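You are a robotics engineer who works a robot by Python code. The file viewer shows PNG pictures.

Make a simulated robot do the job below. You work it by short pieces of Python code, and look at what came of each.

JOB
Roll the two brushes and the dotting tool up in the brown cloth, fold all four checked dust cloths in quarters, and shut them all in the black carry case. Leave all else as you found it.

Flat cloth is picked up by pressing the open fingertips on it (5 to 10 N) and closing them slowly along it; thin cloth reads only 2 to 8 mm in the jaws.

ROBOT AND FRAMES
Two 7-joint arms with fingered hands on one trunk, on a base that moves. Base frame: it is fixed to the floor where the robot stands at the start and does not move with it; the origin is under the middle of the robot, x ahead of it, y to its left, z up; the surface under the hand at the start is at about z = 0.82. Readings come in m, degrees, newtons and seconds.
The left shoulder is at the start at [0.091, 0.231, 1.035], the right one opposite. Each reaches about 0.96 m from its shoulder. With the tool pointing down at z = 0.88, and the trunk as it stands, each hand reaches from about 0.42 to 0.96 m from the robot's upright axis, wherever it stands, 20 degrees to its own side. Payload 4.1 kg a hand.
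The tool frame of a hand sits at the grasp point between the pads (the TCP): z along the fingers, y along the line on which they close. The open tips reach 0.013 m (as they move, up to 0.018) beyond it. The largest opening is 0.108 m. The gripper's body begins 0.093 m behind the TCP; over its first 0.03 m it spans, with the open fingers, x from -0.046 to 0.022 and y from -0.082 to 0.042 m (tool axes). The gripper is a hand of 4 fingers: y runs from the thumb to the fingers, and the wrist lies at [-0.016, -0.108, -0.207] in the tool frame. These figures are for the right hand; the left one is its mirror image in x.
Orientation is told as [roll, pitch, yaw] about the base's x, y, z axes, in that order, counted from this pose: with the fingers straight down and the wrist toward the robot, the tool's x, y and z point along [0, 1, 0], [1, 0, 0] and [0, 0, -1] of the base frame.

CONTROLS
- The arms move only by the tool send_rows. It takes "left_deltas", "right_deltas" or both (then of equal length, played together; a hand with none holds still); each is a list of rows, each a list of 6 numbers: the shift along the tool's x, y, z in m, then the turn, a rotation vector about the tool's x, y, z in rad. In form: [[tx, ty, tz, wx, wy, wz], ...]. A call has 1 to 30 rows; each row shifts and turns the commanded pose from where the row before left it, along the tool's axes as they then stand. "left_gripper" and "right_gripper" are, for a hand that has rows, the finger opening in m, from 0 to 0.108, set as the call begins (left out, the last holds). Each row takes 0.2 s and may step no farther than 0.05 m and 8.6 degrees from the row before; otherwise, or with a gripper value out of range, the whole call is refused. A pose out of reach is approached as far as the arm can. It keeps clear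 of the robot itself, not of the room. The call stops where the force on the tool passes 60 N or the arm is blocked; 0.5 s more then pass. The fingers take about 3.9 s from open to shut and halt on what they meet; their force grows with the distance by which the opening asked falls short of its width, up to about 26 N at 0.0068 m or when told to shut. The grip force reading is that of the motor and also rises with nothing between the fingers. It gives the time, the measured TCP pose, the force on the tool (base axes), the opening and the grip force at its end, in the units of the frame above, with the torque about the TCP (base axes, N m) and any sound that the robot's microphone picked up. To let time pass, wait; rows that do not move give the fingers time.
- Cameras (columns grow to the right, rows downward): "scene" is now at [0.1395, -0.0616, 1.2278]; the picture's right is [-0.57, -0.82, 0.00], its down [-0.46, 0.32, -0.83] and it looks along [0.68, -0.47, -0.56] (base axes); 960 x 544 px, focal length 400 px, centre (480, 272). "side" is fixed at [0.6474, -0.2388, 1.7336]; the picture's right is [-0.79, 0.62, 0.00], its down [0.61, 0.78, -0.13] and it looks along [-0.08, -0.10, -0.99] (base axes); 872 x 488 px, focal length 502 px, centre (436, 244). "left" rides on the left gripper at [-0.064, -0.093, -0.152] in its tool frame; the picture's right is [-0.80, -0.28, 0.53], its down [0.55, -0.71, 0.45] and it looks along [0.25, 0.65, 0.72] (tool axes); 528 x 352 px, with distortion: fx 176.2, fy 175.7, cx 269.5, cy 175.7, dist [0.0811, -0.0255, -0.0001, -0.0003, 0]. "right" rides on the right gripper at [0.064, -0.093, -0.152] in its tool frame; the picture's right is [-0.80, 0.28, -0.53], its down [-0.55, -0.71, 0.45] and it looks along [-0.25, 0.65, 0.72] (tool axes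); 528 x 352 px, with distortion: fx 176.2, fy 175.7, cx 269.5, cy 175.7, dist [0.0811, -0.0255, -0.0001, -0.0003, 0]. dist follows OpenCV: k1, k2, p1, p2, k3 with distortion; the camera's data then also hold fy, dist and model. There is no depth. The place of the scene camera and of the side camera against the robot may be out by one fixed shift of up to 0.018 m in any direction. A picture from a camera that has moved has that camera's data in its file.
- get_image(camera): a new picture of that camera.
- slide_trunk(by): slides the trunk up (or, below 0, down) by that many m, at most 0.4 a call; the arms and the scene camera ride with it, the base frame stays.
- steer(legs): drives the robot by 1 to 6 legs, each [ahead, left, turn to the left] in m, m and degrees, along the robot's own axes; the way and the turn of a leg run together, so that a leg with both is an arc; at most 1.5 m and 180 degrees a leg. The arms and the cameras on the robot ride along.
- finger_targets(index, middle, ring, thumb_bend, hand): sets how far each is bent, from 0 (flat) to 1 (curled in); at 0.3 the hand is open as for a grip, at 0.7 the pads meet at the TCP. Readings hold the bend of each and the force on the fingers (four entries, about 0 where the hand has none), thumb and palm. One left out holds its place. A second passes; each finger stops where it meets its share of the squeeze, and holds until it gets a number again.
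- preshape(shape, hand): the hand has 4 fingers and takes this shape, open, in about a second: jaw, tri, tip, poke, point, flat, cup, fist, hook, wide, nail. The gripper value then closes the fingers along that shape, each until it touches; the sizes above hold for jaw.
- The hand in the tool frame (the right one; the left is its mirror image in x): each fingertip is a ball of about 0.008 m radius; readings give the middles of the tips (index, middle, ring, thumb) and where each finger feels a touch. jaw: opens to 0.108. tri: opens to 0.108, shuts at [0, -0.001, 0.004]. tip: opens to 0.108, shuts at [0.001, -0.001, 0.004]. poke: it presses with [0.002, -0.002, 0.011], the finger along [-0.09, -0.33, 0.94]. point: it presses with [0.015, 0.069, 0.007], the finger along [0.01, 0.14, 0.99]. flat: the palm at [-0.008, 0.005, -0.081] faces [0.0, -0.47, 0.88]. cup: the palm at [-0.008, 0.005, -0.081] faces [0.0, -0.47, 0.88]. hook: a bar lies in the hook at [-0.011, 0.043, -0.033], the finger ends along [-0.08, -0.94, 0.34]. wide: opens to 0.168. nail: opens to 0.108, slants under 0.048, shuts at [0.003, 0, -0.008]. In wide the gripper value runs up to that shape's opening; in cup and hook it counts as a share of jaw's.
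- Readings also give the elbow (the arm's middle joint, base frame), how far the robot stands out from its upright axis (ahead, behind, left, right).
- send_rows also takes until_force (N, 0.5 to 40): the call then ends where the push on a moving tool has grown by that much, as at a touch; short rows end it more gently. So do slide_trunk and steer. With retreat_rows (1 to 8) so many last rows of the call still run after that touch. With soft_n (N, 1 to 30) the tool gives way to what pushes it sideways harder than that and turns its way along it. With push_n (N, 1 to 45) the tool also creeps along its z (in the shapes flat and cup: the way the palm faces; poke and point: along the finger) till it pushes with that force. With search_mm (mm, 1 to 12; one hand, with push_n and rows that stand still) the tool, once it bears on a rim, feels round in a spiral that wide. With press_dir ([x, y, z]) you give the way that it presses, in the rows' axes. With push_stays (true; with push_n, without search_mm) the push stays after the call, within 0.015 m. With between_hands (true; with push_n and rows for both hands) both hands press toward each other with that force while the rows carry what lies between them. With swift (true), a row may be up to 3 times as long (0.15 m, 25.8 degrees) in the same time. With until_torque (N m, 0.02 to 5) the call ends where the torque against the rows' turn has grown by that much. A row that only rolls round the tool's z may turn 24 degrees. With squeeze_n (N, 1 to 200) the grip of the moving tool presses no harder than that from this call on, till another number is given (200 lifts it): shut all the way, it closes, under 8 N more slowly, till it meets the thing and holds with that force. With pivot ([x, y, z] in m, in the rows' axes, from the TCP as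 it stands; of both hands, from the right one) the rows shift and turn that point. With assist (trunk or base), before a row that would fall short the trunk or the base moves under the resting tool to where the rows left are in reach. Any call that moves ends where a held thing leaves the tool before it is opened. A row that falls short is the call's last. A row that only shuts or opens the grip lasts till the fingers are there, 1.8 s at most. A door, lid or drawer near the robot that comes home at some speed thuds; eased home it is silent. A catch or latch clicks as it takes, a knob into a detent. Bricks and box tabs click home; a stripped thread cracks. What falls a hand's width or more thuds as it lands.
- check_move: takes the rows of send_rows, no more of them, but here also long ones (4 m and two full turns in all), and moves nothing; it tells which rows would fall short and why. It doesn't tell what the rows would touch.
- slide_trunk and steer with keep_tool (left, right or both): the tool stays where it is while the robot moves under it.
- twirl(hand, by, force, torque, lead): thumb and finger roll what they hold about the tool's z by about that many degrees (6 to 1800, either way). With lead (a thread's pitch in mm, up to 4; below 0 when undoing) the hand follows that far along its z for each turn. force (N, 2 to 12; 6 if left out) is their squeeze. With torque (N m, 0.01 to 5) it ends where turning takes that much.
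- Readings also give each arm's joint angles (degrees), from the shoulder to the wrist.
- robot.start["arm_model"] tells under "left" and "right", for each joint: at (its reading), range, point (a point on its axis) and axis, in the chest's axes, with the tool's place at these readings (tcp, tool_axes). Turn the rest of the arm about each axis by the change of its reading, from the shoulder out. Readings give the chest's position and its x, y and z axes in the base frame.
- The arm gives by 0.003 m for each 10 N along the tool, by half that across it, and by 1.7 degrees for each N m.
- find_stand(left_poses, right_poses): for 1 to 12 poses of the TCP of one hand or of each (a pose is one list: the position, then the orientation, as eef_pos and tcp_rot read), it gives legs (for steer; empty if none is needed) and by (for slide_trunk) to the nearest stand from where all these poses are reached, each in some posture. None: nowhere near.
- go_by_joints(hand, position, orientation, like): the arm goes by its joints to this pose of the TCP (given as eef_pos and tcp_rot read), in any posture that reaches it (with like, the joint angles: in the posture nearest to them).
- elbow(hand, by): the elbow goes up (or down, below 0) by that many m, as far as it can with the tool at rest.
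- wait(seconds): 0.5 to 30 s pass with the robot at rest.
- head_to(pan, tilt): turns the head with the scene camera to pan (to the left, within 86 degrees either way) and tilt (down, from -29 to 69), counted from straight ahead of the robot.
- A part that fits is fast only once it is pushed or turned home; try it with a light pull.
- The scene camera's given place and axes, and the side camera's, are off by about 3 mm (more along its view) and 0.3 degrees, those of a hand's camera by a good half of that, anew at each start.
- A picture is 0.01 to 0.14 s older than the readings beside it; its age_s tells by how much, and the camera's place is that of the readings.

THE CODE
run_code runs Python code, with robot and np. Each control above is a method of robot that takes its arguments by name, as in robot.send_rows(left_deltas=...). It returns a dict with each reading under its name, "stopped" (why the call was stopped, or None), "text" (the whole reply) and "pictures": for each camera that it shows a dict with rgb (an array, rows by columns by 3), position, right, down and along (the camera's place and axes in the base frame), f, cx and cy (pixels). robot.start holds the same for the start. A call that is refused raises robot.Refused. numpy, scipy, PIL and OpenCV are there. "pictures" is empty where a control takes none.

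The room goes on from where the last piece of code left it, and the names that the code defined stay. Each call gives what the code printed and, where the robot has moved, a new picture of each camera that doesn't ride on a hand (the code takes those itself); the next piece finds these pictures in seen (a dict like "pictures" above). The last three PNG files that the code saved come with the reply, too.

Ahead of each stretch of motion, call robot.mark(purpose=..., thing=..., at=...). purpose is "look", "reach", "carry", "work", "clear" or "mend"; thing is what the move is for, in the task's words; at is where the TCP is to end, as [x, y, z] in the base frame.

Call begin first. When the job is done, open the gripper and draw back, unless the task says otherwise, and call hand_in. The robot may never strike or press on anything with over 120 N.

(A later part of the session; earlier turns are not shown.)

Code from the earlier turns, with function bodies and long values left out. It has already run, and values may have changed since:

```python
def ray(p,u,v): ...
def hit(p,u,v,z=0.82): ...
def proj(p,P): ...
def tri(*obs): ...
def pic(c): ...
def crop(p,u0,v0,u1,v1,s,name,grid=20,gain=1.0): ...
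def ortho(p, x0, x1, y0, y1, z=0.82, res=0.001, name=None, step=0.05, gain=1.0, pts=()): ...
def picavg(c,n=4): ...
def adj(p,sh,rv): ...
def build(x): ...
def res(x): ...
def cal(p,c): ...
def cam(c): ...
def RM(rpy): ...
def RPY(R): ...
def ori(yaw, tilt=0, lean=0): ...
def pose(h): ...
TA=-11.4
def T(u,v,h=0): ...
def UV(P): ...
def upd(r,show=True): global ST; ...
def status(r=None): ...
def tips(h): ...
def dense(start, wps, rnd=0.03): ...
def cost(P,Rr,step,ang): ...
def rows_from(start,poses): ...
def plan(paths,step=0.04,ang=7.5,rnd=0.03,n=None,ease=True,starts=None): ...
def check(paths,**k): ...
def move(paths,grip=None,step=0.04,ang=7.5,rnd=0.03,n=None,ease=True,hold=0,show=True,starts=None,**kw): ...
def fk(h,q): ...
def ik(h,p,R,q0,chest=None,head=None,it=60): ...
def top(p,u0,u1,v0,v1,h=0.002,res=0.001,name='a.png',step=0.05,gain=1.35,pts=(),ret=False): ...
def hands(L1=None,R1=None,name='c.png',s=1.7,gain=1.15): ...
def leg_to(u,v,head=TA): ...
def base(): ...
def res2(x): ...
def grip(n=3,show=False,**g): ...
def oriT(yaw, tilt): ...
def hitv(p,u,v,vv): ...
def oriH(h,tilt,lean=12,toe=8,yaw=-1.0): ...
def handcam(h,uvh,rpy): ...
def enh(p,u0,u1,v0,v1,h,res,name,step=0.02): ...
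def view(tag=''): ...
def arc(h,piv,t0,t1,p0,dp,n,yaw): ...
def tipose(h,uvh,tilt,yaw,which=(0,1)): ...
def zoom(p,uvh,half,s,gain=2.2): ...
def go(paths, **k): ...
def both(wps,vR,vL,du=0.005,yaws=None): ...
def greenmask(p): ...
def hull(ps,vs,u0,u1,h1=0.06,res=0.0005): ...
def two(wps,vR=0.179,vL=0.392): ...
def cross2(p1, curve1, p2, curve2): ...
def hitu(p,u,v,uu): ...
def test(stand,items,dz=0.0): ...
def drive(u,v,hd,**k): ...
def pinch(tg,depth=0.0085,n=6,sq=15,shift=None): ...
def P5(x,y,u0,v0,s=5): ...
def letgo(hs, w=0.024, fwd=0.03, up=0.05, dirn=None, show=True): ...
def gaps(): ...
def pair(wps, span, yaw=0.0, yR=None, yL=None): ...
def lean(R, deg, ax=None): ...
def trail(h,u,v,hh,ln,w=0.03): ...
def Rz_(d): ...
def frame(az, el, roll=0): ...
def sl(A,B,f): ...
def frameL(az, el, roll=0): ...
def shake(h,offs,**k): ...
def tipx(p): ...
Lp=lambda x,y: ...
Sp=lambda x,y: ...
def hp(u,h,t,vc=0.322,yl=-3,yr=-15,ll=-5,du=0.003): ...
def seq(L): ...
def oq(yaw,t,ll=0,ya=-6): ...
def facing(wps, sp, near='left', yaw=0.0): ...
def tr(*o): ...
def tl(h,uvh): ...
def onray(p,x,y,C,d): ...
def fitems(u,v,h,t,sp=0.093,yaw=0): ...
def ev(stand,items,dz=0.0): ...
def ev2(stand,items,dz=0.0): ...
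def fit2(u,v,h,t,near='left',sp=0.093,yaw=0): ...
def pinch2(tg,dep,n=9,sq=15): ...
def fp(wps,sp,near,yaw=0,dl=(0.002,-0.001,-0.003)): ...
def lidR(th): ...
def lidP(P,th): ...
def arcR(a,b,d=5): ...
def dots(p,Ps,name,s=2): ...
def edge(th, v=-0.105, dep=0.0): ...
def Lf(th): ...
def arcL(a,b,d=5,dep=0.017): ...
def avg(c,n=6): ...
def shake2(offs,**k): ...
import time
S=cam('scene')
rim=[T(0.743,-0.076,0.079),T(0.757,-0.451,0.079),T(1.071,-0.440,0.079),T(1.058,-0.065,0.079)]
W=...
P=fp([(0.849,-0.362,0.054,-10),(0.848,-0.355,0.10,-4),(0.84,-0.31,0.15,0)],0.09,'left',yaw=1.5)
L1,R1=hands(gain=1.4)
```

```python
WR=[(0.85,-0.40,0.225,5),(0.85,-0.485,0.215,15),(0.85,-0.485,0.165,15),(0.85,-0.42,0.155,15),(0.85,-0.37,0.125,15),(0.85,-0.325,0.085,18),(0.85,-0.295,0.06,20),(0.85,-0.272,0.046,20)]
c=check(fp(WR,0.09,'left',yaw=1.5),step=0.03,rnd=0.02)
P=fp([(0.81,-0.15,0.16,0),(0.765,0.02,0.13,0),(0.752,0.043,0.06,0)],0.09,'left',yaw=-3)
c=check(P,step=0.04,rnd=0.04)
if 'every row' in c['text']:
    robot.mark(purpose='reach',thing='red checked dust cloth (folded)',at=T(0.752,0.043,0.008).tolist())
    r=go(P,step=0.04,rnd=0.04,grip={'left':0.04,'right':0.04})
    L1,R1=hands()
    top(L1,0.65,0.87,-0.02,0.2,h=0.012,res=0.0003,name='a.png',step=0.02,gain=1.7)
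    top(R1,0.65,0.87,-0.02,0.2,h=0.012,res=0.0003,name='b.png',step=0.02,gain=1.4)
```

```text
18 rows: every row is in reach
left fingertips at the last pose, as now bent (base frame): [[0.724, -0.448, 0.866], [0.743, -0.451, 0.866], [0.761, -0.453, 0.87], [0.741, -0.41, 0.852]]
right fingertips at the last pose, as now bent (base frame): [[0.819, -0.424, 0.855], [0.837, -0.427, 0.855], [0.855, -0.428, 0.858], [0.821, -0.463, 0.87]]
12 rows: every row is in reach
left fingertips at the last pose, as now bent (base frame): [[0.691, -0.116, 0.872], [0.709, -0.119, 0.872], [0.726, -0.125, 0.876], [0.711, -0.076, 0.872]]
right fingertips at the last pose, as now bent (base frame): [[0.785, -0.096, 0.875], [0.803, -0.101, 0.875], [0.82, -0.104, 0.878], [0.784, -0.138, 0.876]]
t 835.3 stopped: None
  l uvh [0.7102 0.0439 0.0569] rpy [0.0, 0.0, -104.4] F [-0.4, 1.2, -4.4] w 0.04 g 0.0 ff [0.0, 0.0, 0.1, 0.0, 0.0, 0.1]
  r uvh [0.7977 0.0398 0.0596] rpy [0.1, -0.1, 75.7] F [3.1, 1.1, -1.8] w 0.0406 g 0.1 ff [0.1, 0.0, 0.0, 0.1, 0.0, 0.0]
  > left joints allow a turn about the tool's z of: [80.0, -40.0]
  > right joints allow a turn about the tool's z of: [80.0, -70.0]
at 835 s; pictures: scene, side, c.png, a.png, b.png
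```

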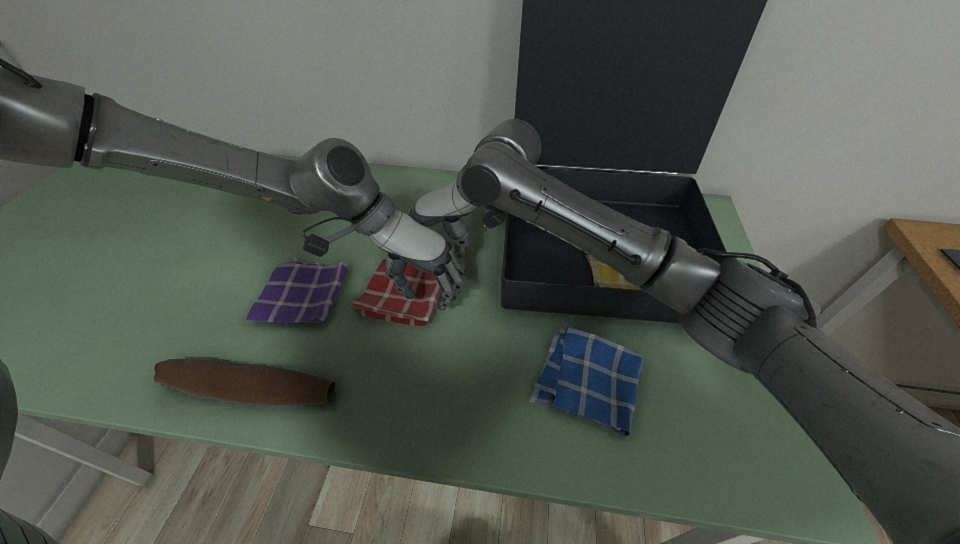

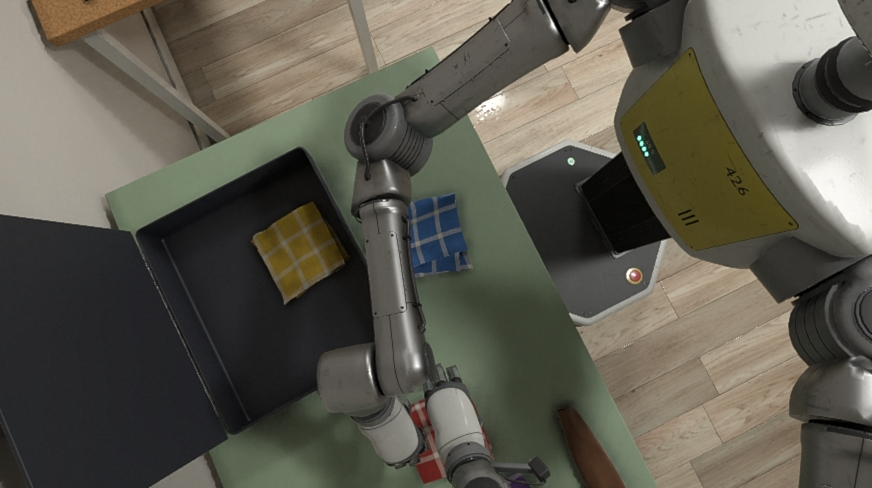

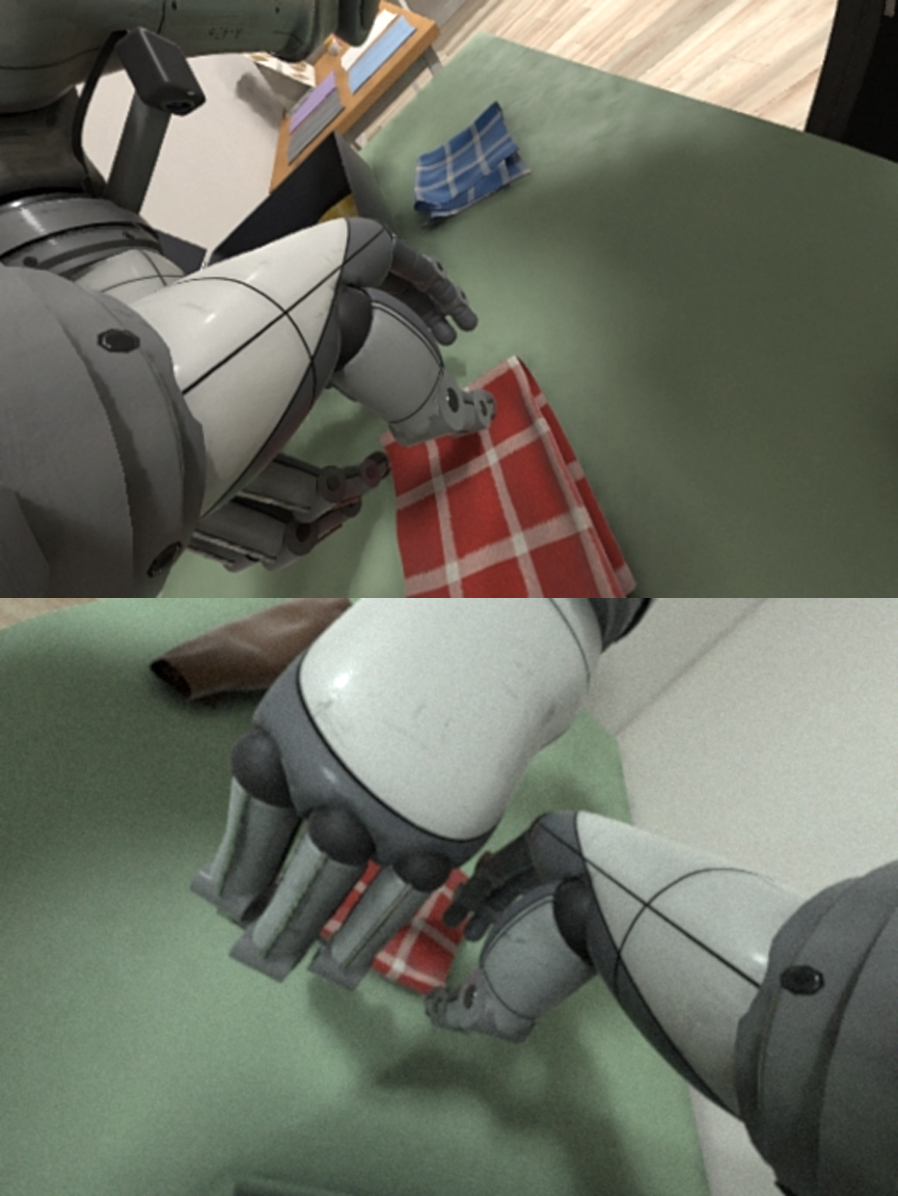

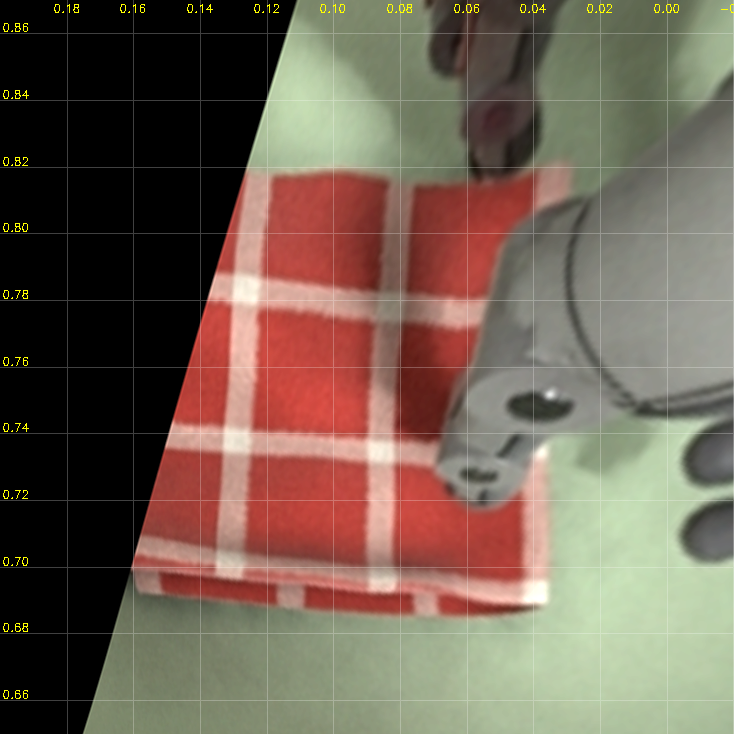

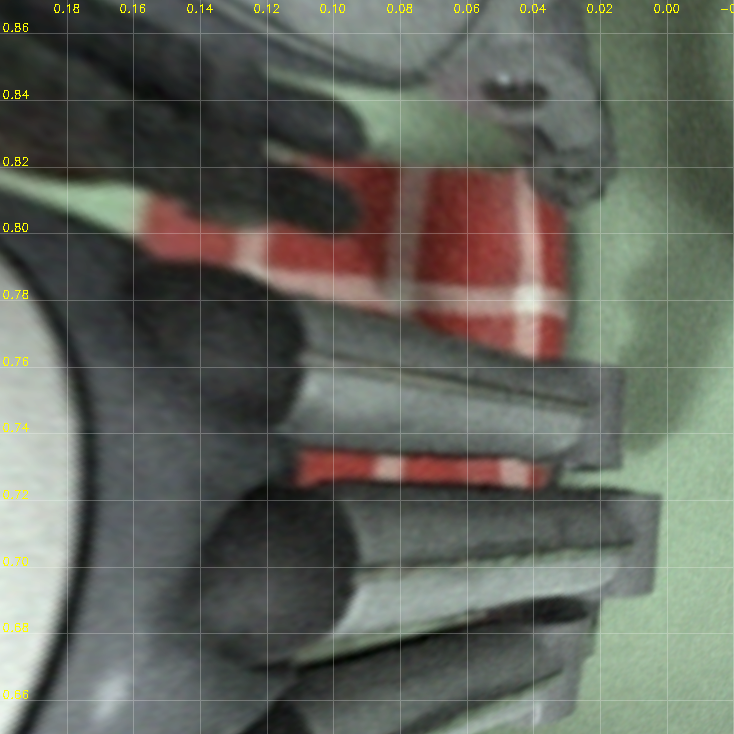

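```python
RL=ori(TA-93); RR=ori(TA+87)
g=pinch2({'left':(0.708,0.041,RL),'right':(0.797,0.034,RR)},{'left':0.0075,'right':0.0095})
L1,R1=hands()
```

```text
t 837.4 stopped: None
  l uvh [0.7087 0.0401 0.0135] rpy [0.3, 0.4, -104.5] F [1.0, 1.3, 9.1] w 0.0412 g 0.2 ff [0.0, 0.0, 0.0, 0.1, 0.0, 0.0]
  r uvh [0.7979 0.0343 0.0146] rpy [-0.2, -0.6, 75.7] F [3.1, -0.3, 10.4] w 0.0409 g 0.1 ff [0.1, 0.0, 0.0, 0.0, 0.0, 0.0]
  > left joints allow a turn about the tool's z of: [80.0, -140.0]
  > right joints allow a turn about the tool's z of: [80.0, -60.0]
t 841.7 stopped: None
  l uvh [0.7095 0.0399 0.0133] rpy [0.4, 0.3, -104.5] F [2.0, 0.7, 8.0] w 0.0 g 15.1 ff [0.0, 0.0, 0.2, 0.1, 0.0, 0.0]
  r uvh [0.7977 0.0344 0.0154] rpy [-0.1, -0.4, 75.6] F [0.7, 1.4, 11.0] w 0.0037 g 15.4 ff [0.0, 0.1, 0.1, 0.1, 0.1, 0.1]
  > left joints allow a turn about the tool's z of: [80.0, -140.0]
  > right joints allow a turn about the tool's z of: [80.0, -60.0]
{'left': 0.0161, 'right': 0.0178}
at 842 s; pictures: scene, side, c.png
```

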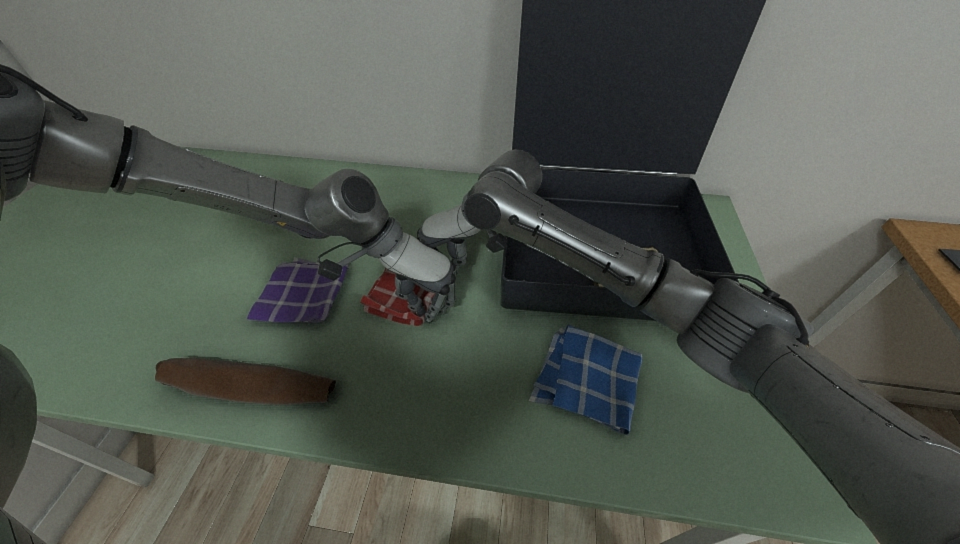

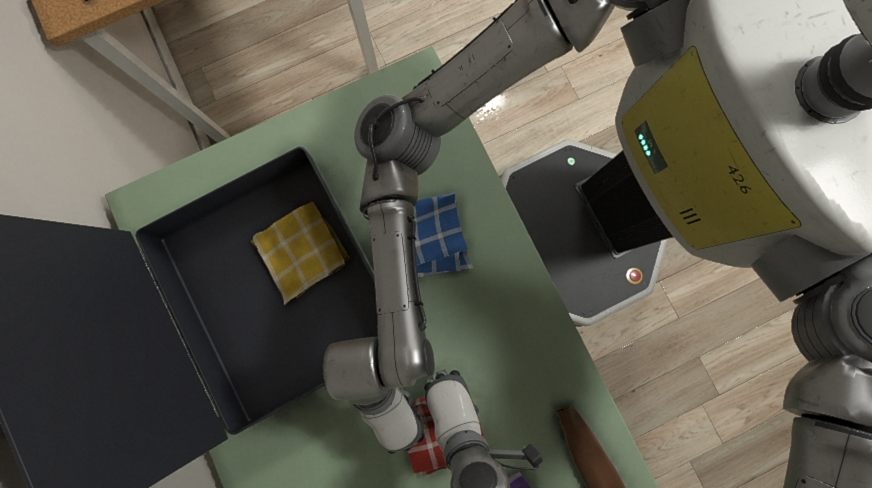

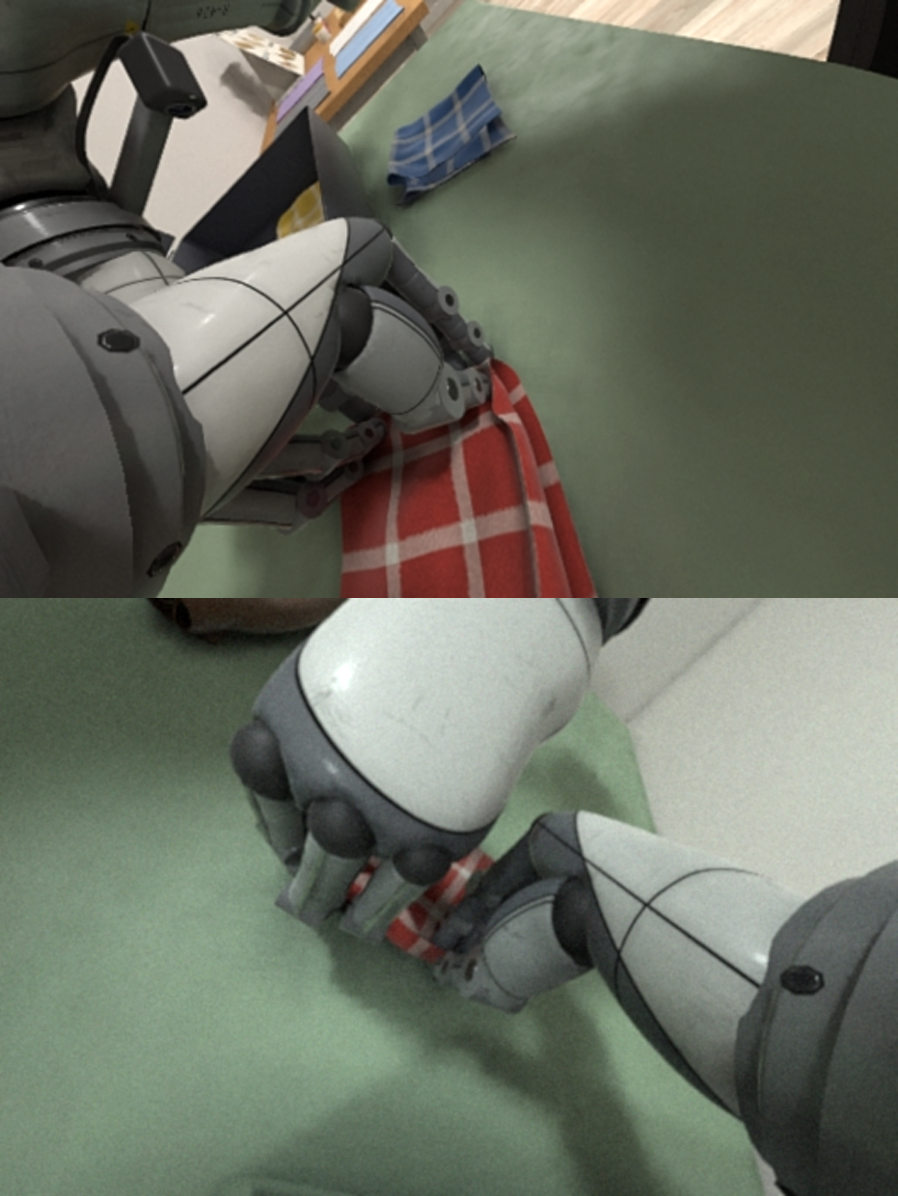

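```python
robot.mark(purpose='carry',thing='red checked dust cloth (folded)',at=T(0.85,-0.272,0.046).tolist())
P=fp([(0.752,0.043,0.05,0),(0.755,0.07,0.13,0),(0.765,0.06,0.205,0),(0.785,0.0,0.232,0)],0.09,'left',yaw=-3)
c=check(P,step=0.022,rnd=0.03)
if 'every row' in c['text']:
    r=go(P,step=0.022,rnd=0.03)
    gaps(); time.sleep(0.8)
    L1,R1=hands(); S=cam('scene')
    x,y=proj(S,T(0.74,0,0.17))[:2]; x=int(x);y=int(y)
    crop(S,x-45,y-60,x+45,y+50,8,'a.png',gain=1.9)
    crop(L1,200,190,350,300,6,'b.png',gain=1.6)
```

```text
13 rows: every row is in reach
left fingertips at the last pose, as now bent (base frame): [[0.719, -0.139, 1.04], [0.738, -0.147, 1.038], [0.755, -0.152, 1.043], [0.733, -0.127, 1.04]]
right fingertips at the last pose, as now bent (base frame): [[0.807, -0.156, 1.042], [0.825, -0.157, 1.042], [0.841, -0.169, 1.046], [0.81, -0.174, 1.043]]
t 845.0 stopped: None
  l uvh [0.7428 0.0014 0.229 ] rpy [0.0, 0.0, -104.4] F [0.0, 0.5, -4.4] w 0.0 g 14.7 ff [0.1, 0.1, 0.0, 0.0, 0.0, 0.0]
  r uvh [ 0.8307 -0.0025  0.2315] rpy [0.1, -0.1, 75.7] F [1.4, 0.5, -1.9] w 0.0015 g 14.8 ff [0.0, 0.0, 0.0, 0.1, 0.0, 0.0]
  > left joints allow a turn about the tool's z of: [80.0, -50.0]
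  > right joints allow a turn about the tool's z of: [80.0, -70.0]
gaps {'left': (0.0165, 14.7), 'right': (0.0156, 14.8)}
at 846 s; pictures: scene, side, c.png, a.png, b.png
```

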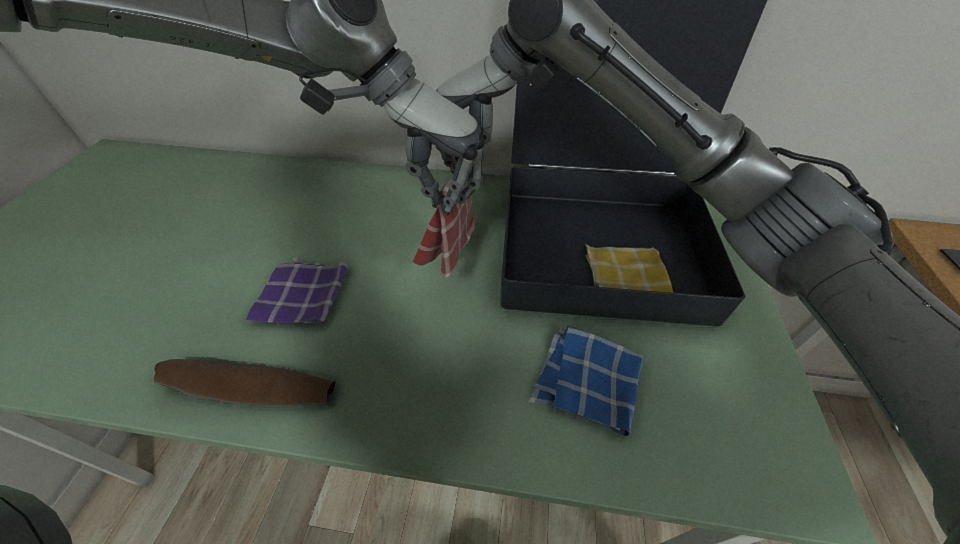

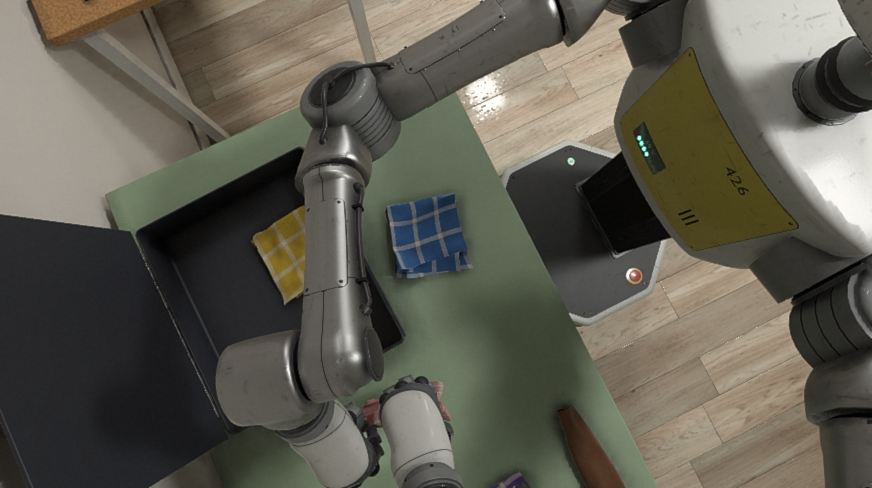

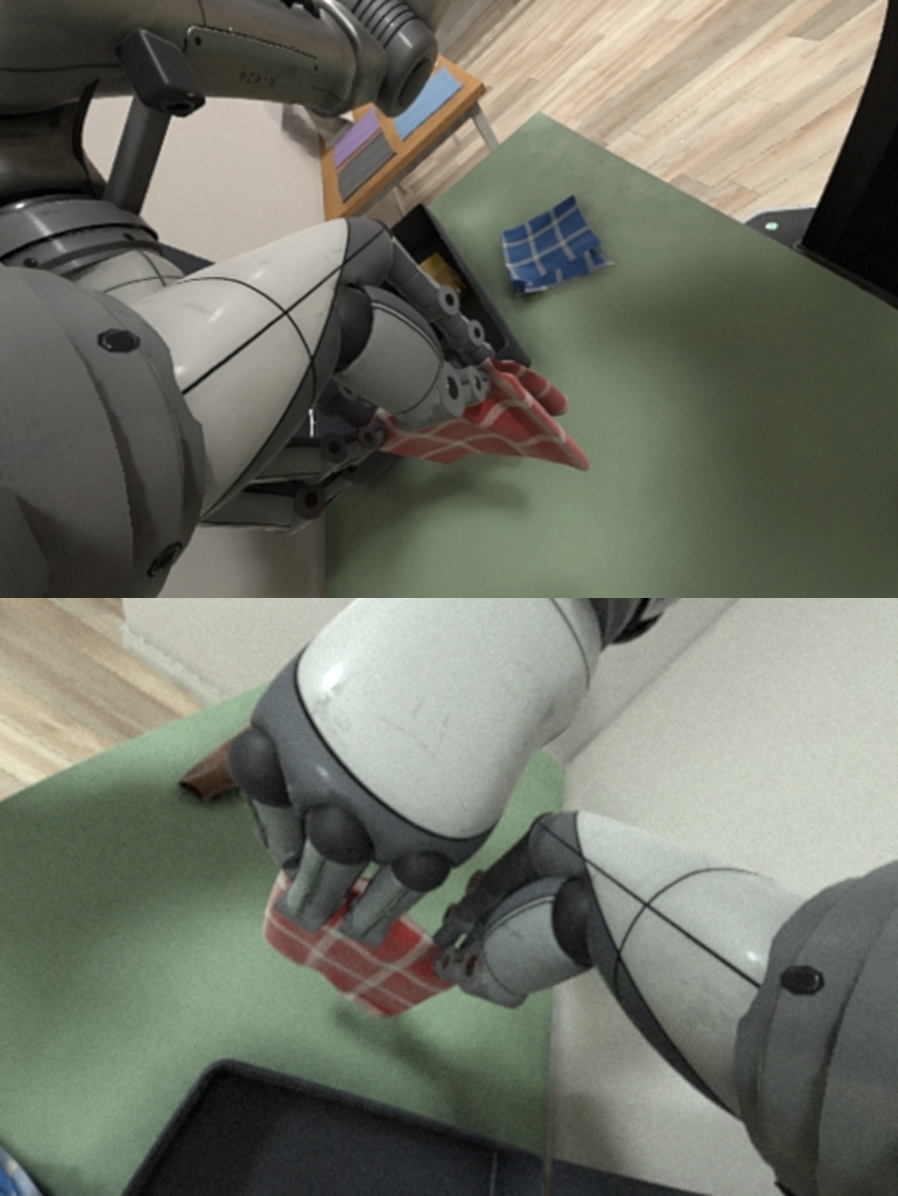

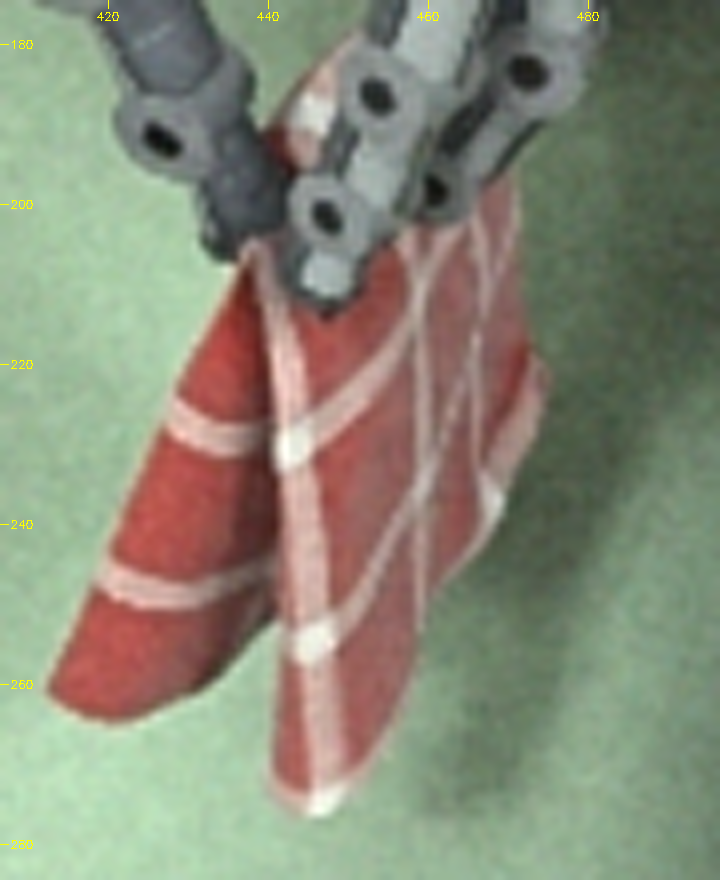

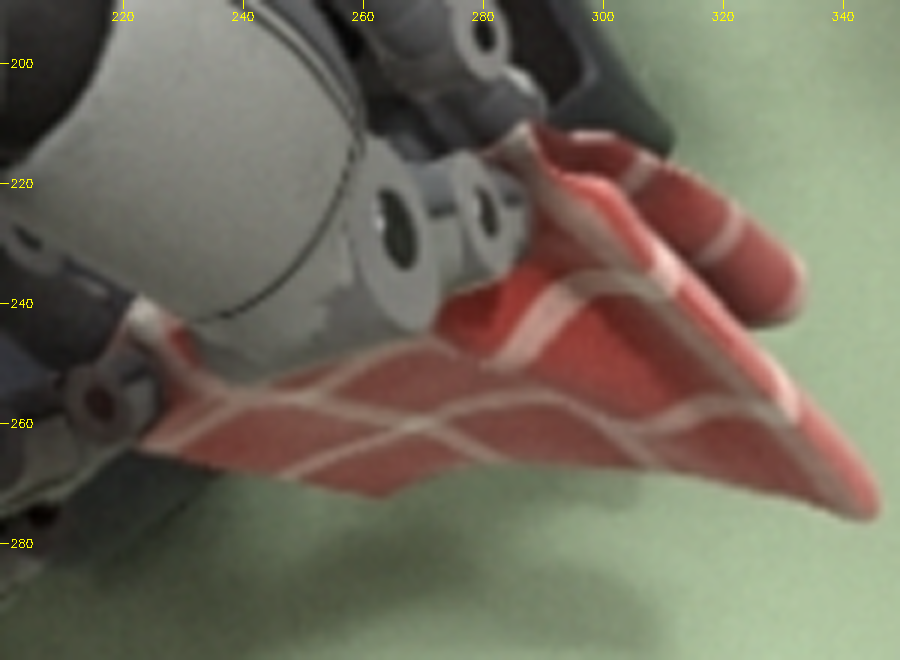

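```python
WR1=[(0.84,-0.12,0.235,0),(0.85,-0.40,0.235,12),(0.85,-0.515,0.222,25),(0.85,-0.515,0.165,25)]
WR2=[(0.85,-0.43,0.155,22),(0.85,-0.375,0.125,20),(0.85,-0.33,0.088,20),(0.85,-0.297,0.062,20),(0.85,-0.272,0.046,20)]
c=check(fp(WR1+WR2,0.09,'left',yaw=1.5),step=0.035,rnd=0.03)
if 'every row' in c['text']:
    r=go(fp(WR1,0.09,'left',yaw=1.5),step=0.032,rnd=0.03)
    gaps(); time.sleep(0.6)
    L1,R1=hands(gain=1.3); S=cam('scene')
    x,y=proj(S,T(0.82,-0.5,0.11))[:2]; x=int(x);y=int(y)
    crop(S,x-70,y-60,x+60,y+60,7,'a.png',gain=1.9)
```

```text
26 rows: every row is in reach
left fingertips at the last pose, as now bent (base frame): [[0.726, -0.427, 0.86], [0.746, -0.433, 0.859], [0.764, -0.434, 0.863], [0.739, -0.415, 0.856]]
right fingertips at the last pose, as now bent (base frame): [[0.816, -0.435, 0.859], [0.834, -0.438, 0.86], [0.85, -0.445, 0.866], [0.82, -0.449, 0.867]]
t 851.1 stopped: None
  l uvh [ 0.8069 -0.5173  0.1616] rpy [0.2, -25.0, -100.1] F [2.8, -0.7, -3.4] w 0.0 g 15.3 ff [0.0, 0.0, 0.0, 0.0, 0.1, 0.0]
  r uvh [ 0.8959 -0.5136  0.1641] rpy [0.0, 24.8, 80.1] F [1.3, -1.4, -0.6] w 0.0 g 15.3 ff [0.0, 0.0, 0.1, 0.0, 0.1, 0.0]
  > left joints allow a turn about the tool's z of: [0.0, -40.0]
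  > right joints allow a turn about the tool's z of: [80.0, -90.0]
gaps {'left': (0.0165, 15.3), 'right': (0.0155, 15.3)}
at 852 s; pictures: scene, side, c.png, a.png
```

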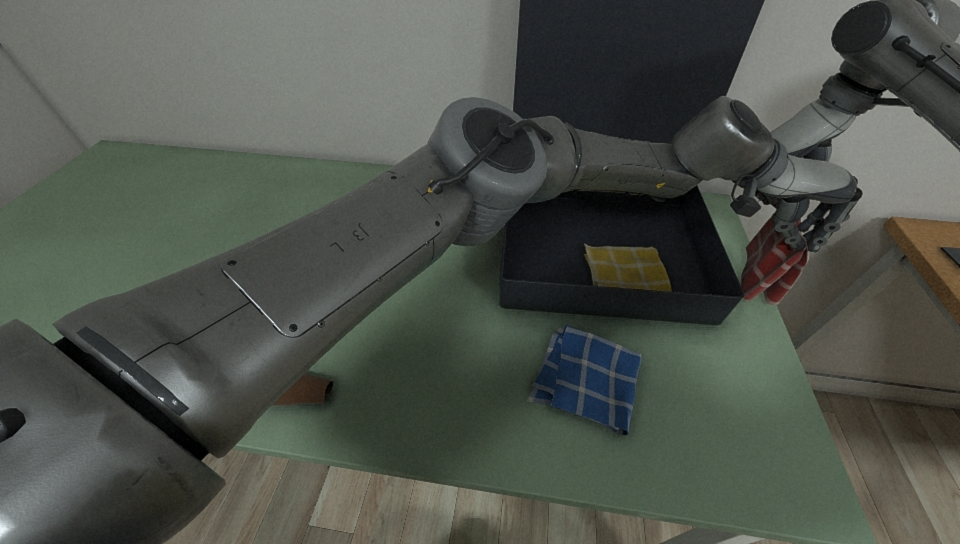

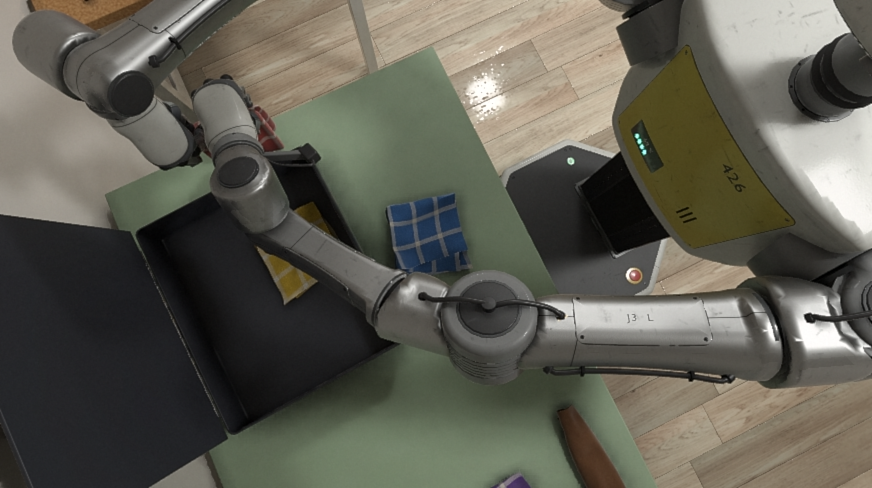

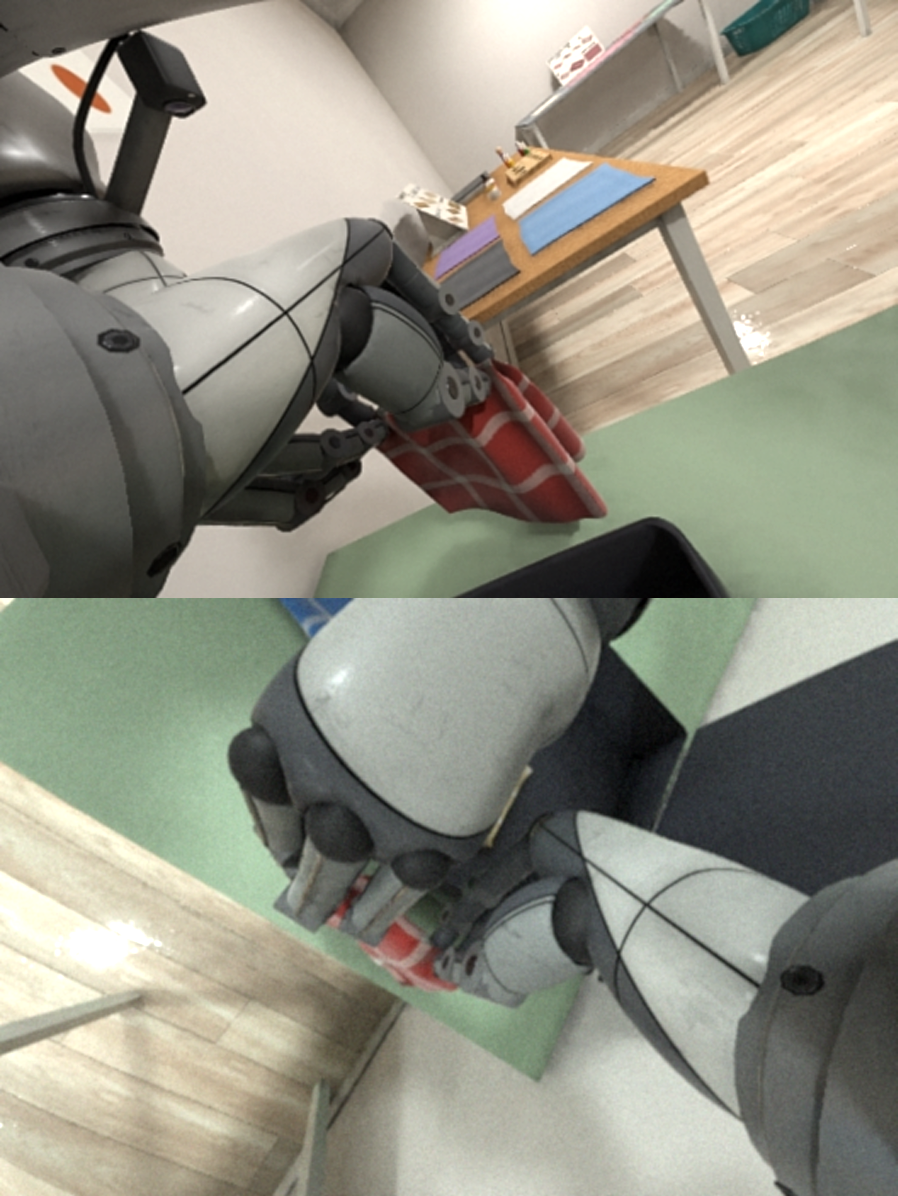

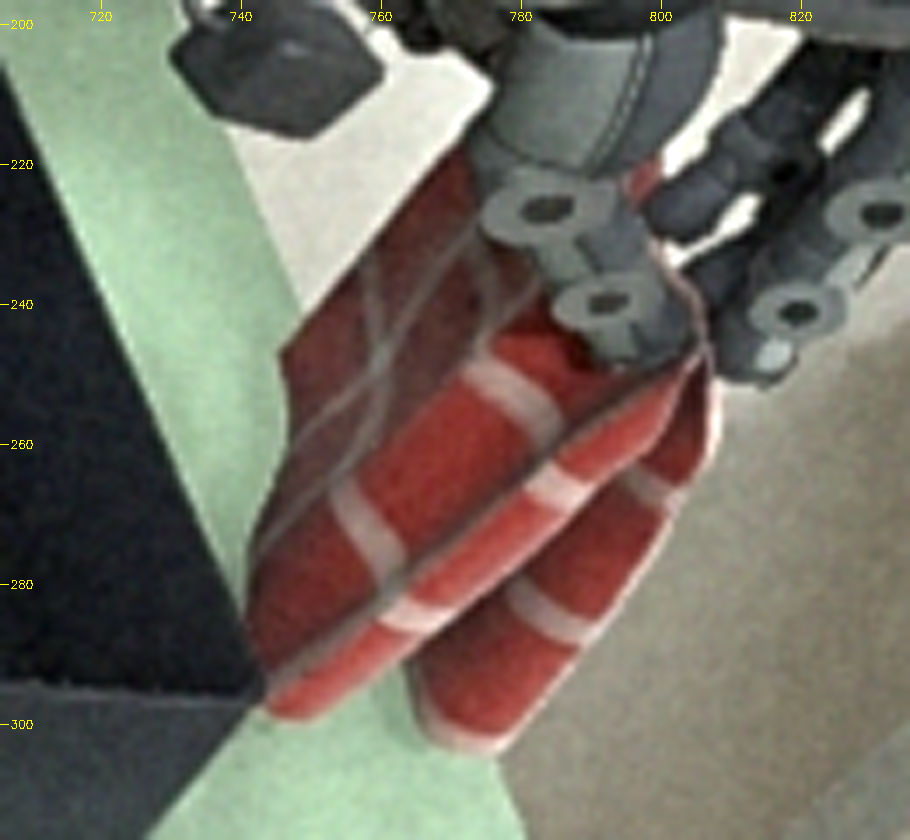

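```python
WR2=[(0.85,-0.43,0.155,21),(0.85,-0.375,0.125,17),(0.849,-0.33,0.088,14),(0.848,-0.297,0.063,12),(0.847,-0.270,0.045,12)]
P=fp(WR2,0.09,'left',yaw=1.5)
c=check(P,step=0.015,rnd=0.03)
if 'every row' in c['text']:
    r=go(P,step=0.015,rnd=0.03)
    gaps()
    L1,R1=hands(gain=1.4)
```

```text
20 rows: every row is in reach
left fingertips at the last pose, as now bent (base frame): [[0.724, -0.423, 0.859], [0.744, -0.429, 0.858], [0.762, -0.43, 0.862], [0.737, -0.41, 0.857]]
right fingertips at the last pose, as now bent (base frame): [[0.812, -0.432, 0.858], [0.832, -0.434, 0.859], [0.847, -0.443, 0.864], [0.818, -0.447, 0.863]]
t 857.6 stopped: None
  l uvh [ 0.8041 -0.2725  0.0409] rpy [0.0, -11.9, -99.8] F [0.2, 0.2, -4.5] w 0.0 g 15.8 ff [0.0, 0.0, 0.0, 0.0, 0.0, 0.0]
  r uvh [ 0.8926 -0.2688  0.0438] rpy [-0.1, 12.1, 80.3] F [0.6, -0.6, -0.3] w 0.0 g 14.5 ff [0.1, 0.1, 0.0, 0.0, 0.0, 0.0]
  > left joints allow a turn about the tool's z of: [70.0, -120.0]
  > right joints allow a turn about the tool's z of: [80.0, -60.0]
gaps {'left': (0.0165, 15.8), 'right': (0.0155, 14.5)}
at 858 s; pictures: scene, side, c.png
```

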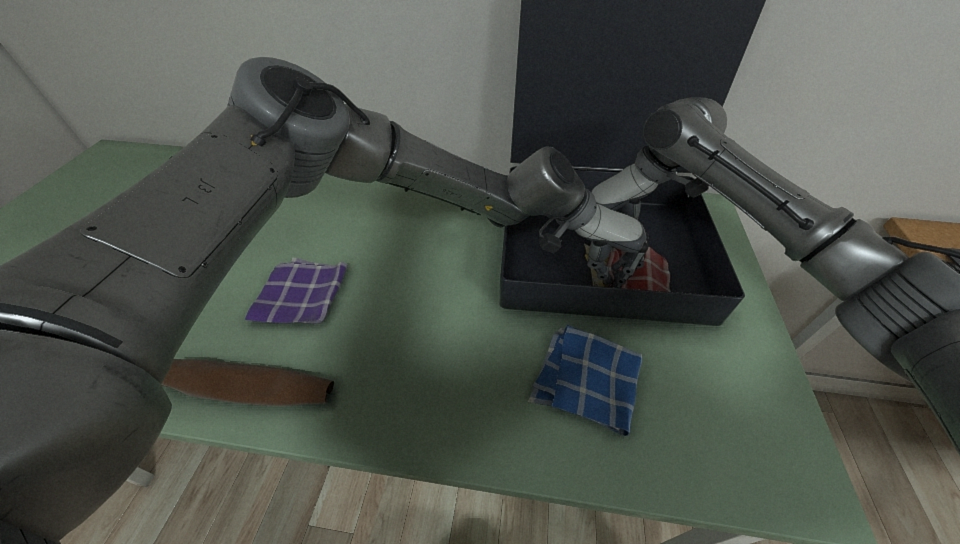

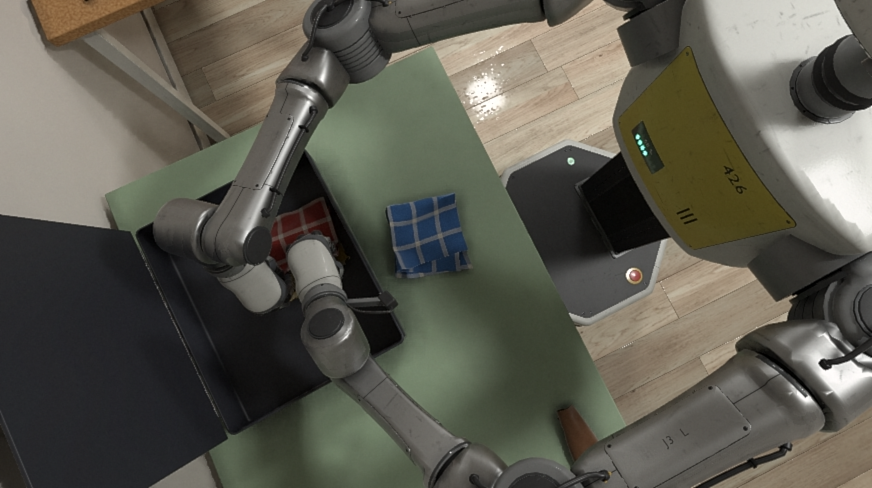

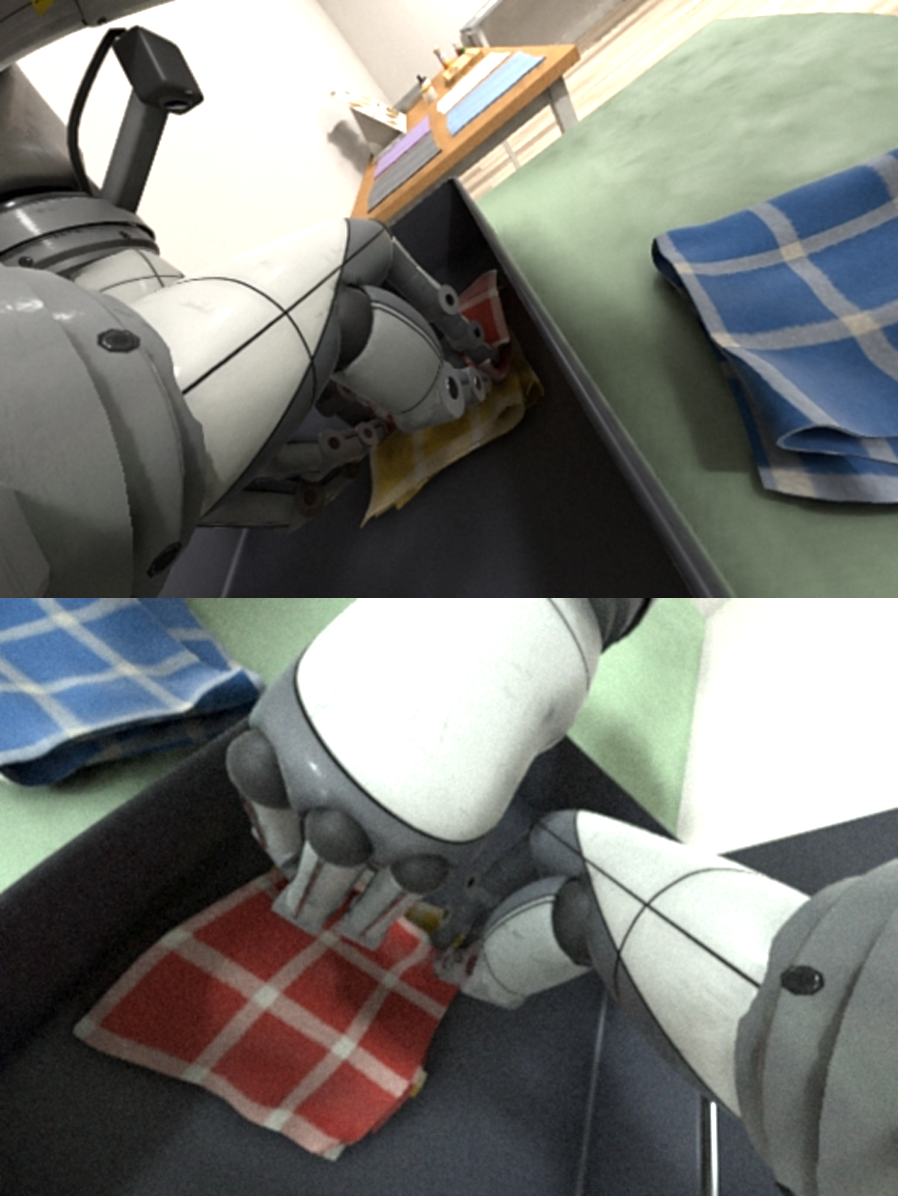

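```python
robot.mark(purpose='clear',thing='red checked dust cloth (folded)',at=T(0.83,-0.19,0.15).tolist())
r=grip(n=5,left=0.026,right=0.026)
P=fp([(0.847,-0.262,0.068,10),(0.845,-0.25,0.11,4),(0.83,-0.19,0.155,0)],0.09,'left',yaw=1.5)
r=go(P,step=0.02,rnd=0.015)
L1,R1=hands(gain=1.4)
top(R1,0.73,0.97,-0.44,-0.20,h=0.024,res=0.0003,name='a.png',step=0.02,gain=1.6)
S=cam('scene'); top(S,0.62,0.84,0.18,0.40,h=0.01,res=0.0003,name='b.png',step=0.02,gain=1.7)
```

```text
t 861.8 stopped: None
  l uvh [ 0.7873 -0.1926  0.1514] rpy [-0.1, -0.1, -99.8] F [0.1, -0.4, -4.1] w 0.0264 g 0.1 ff [0.1, 0.1, 0.0, 0.0, 0.1, 0.1]
  r uvh [ 0.8753 -0.1888  0.1545] rpy [0.1, 0.1, 80.0] F [3.0, -1.4, -1.8] w 0.026 g 0.0 ff [0.0, 0.0, 0.0, 0.1, 0.0, 0.1]
  > left joints allow a turn about the tool's z of: [70.0, -70.0]
  > right joints allow a turn about the tool's z of: [80.0, -100.0]
at 862 s; pictures: scene, side, c.png, a.png, b.png
```

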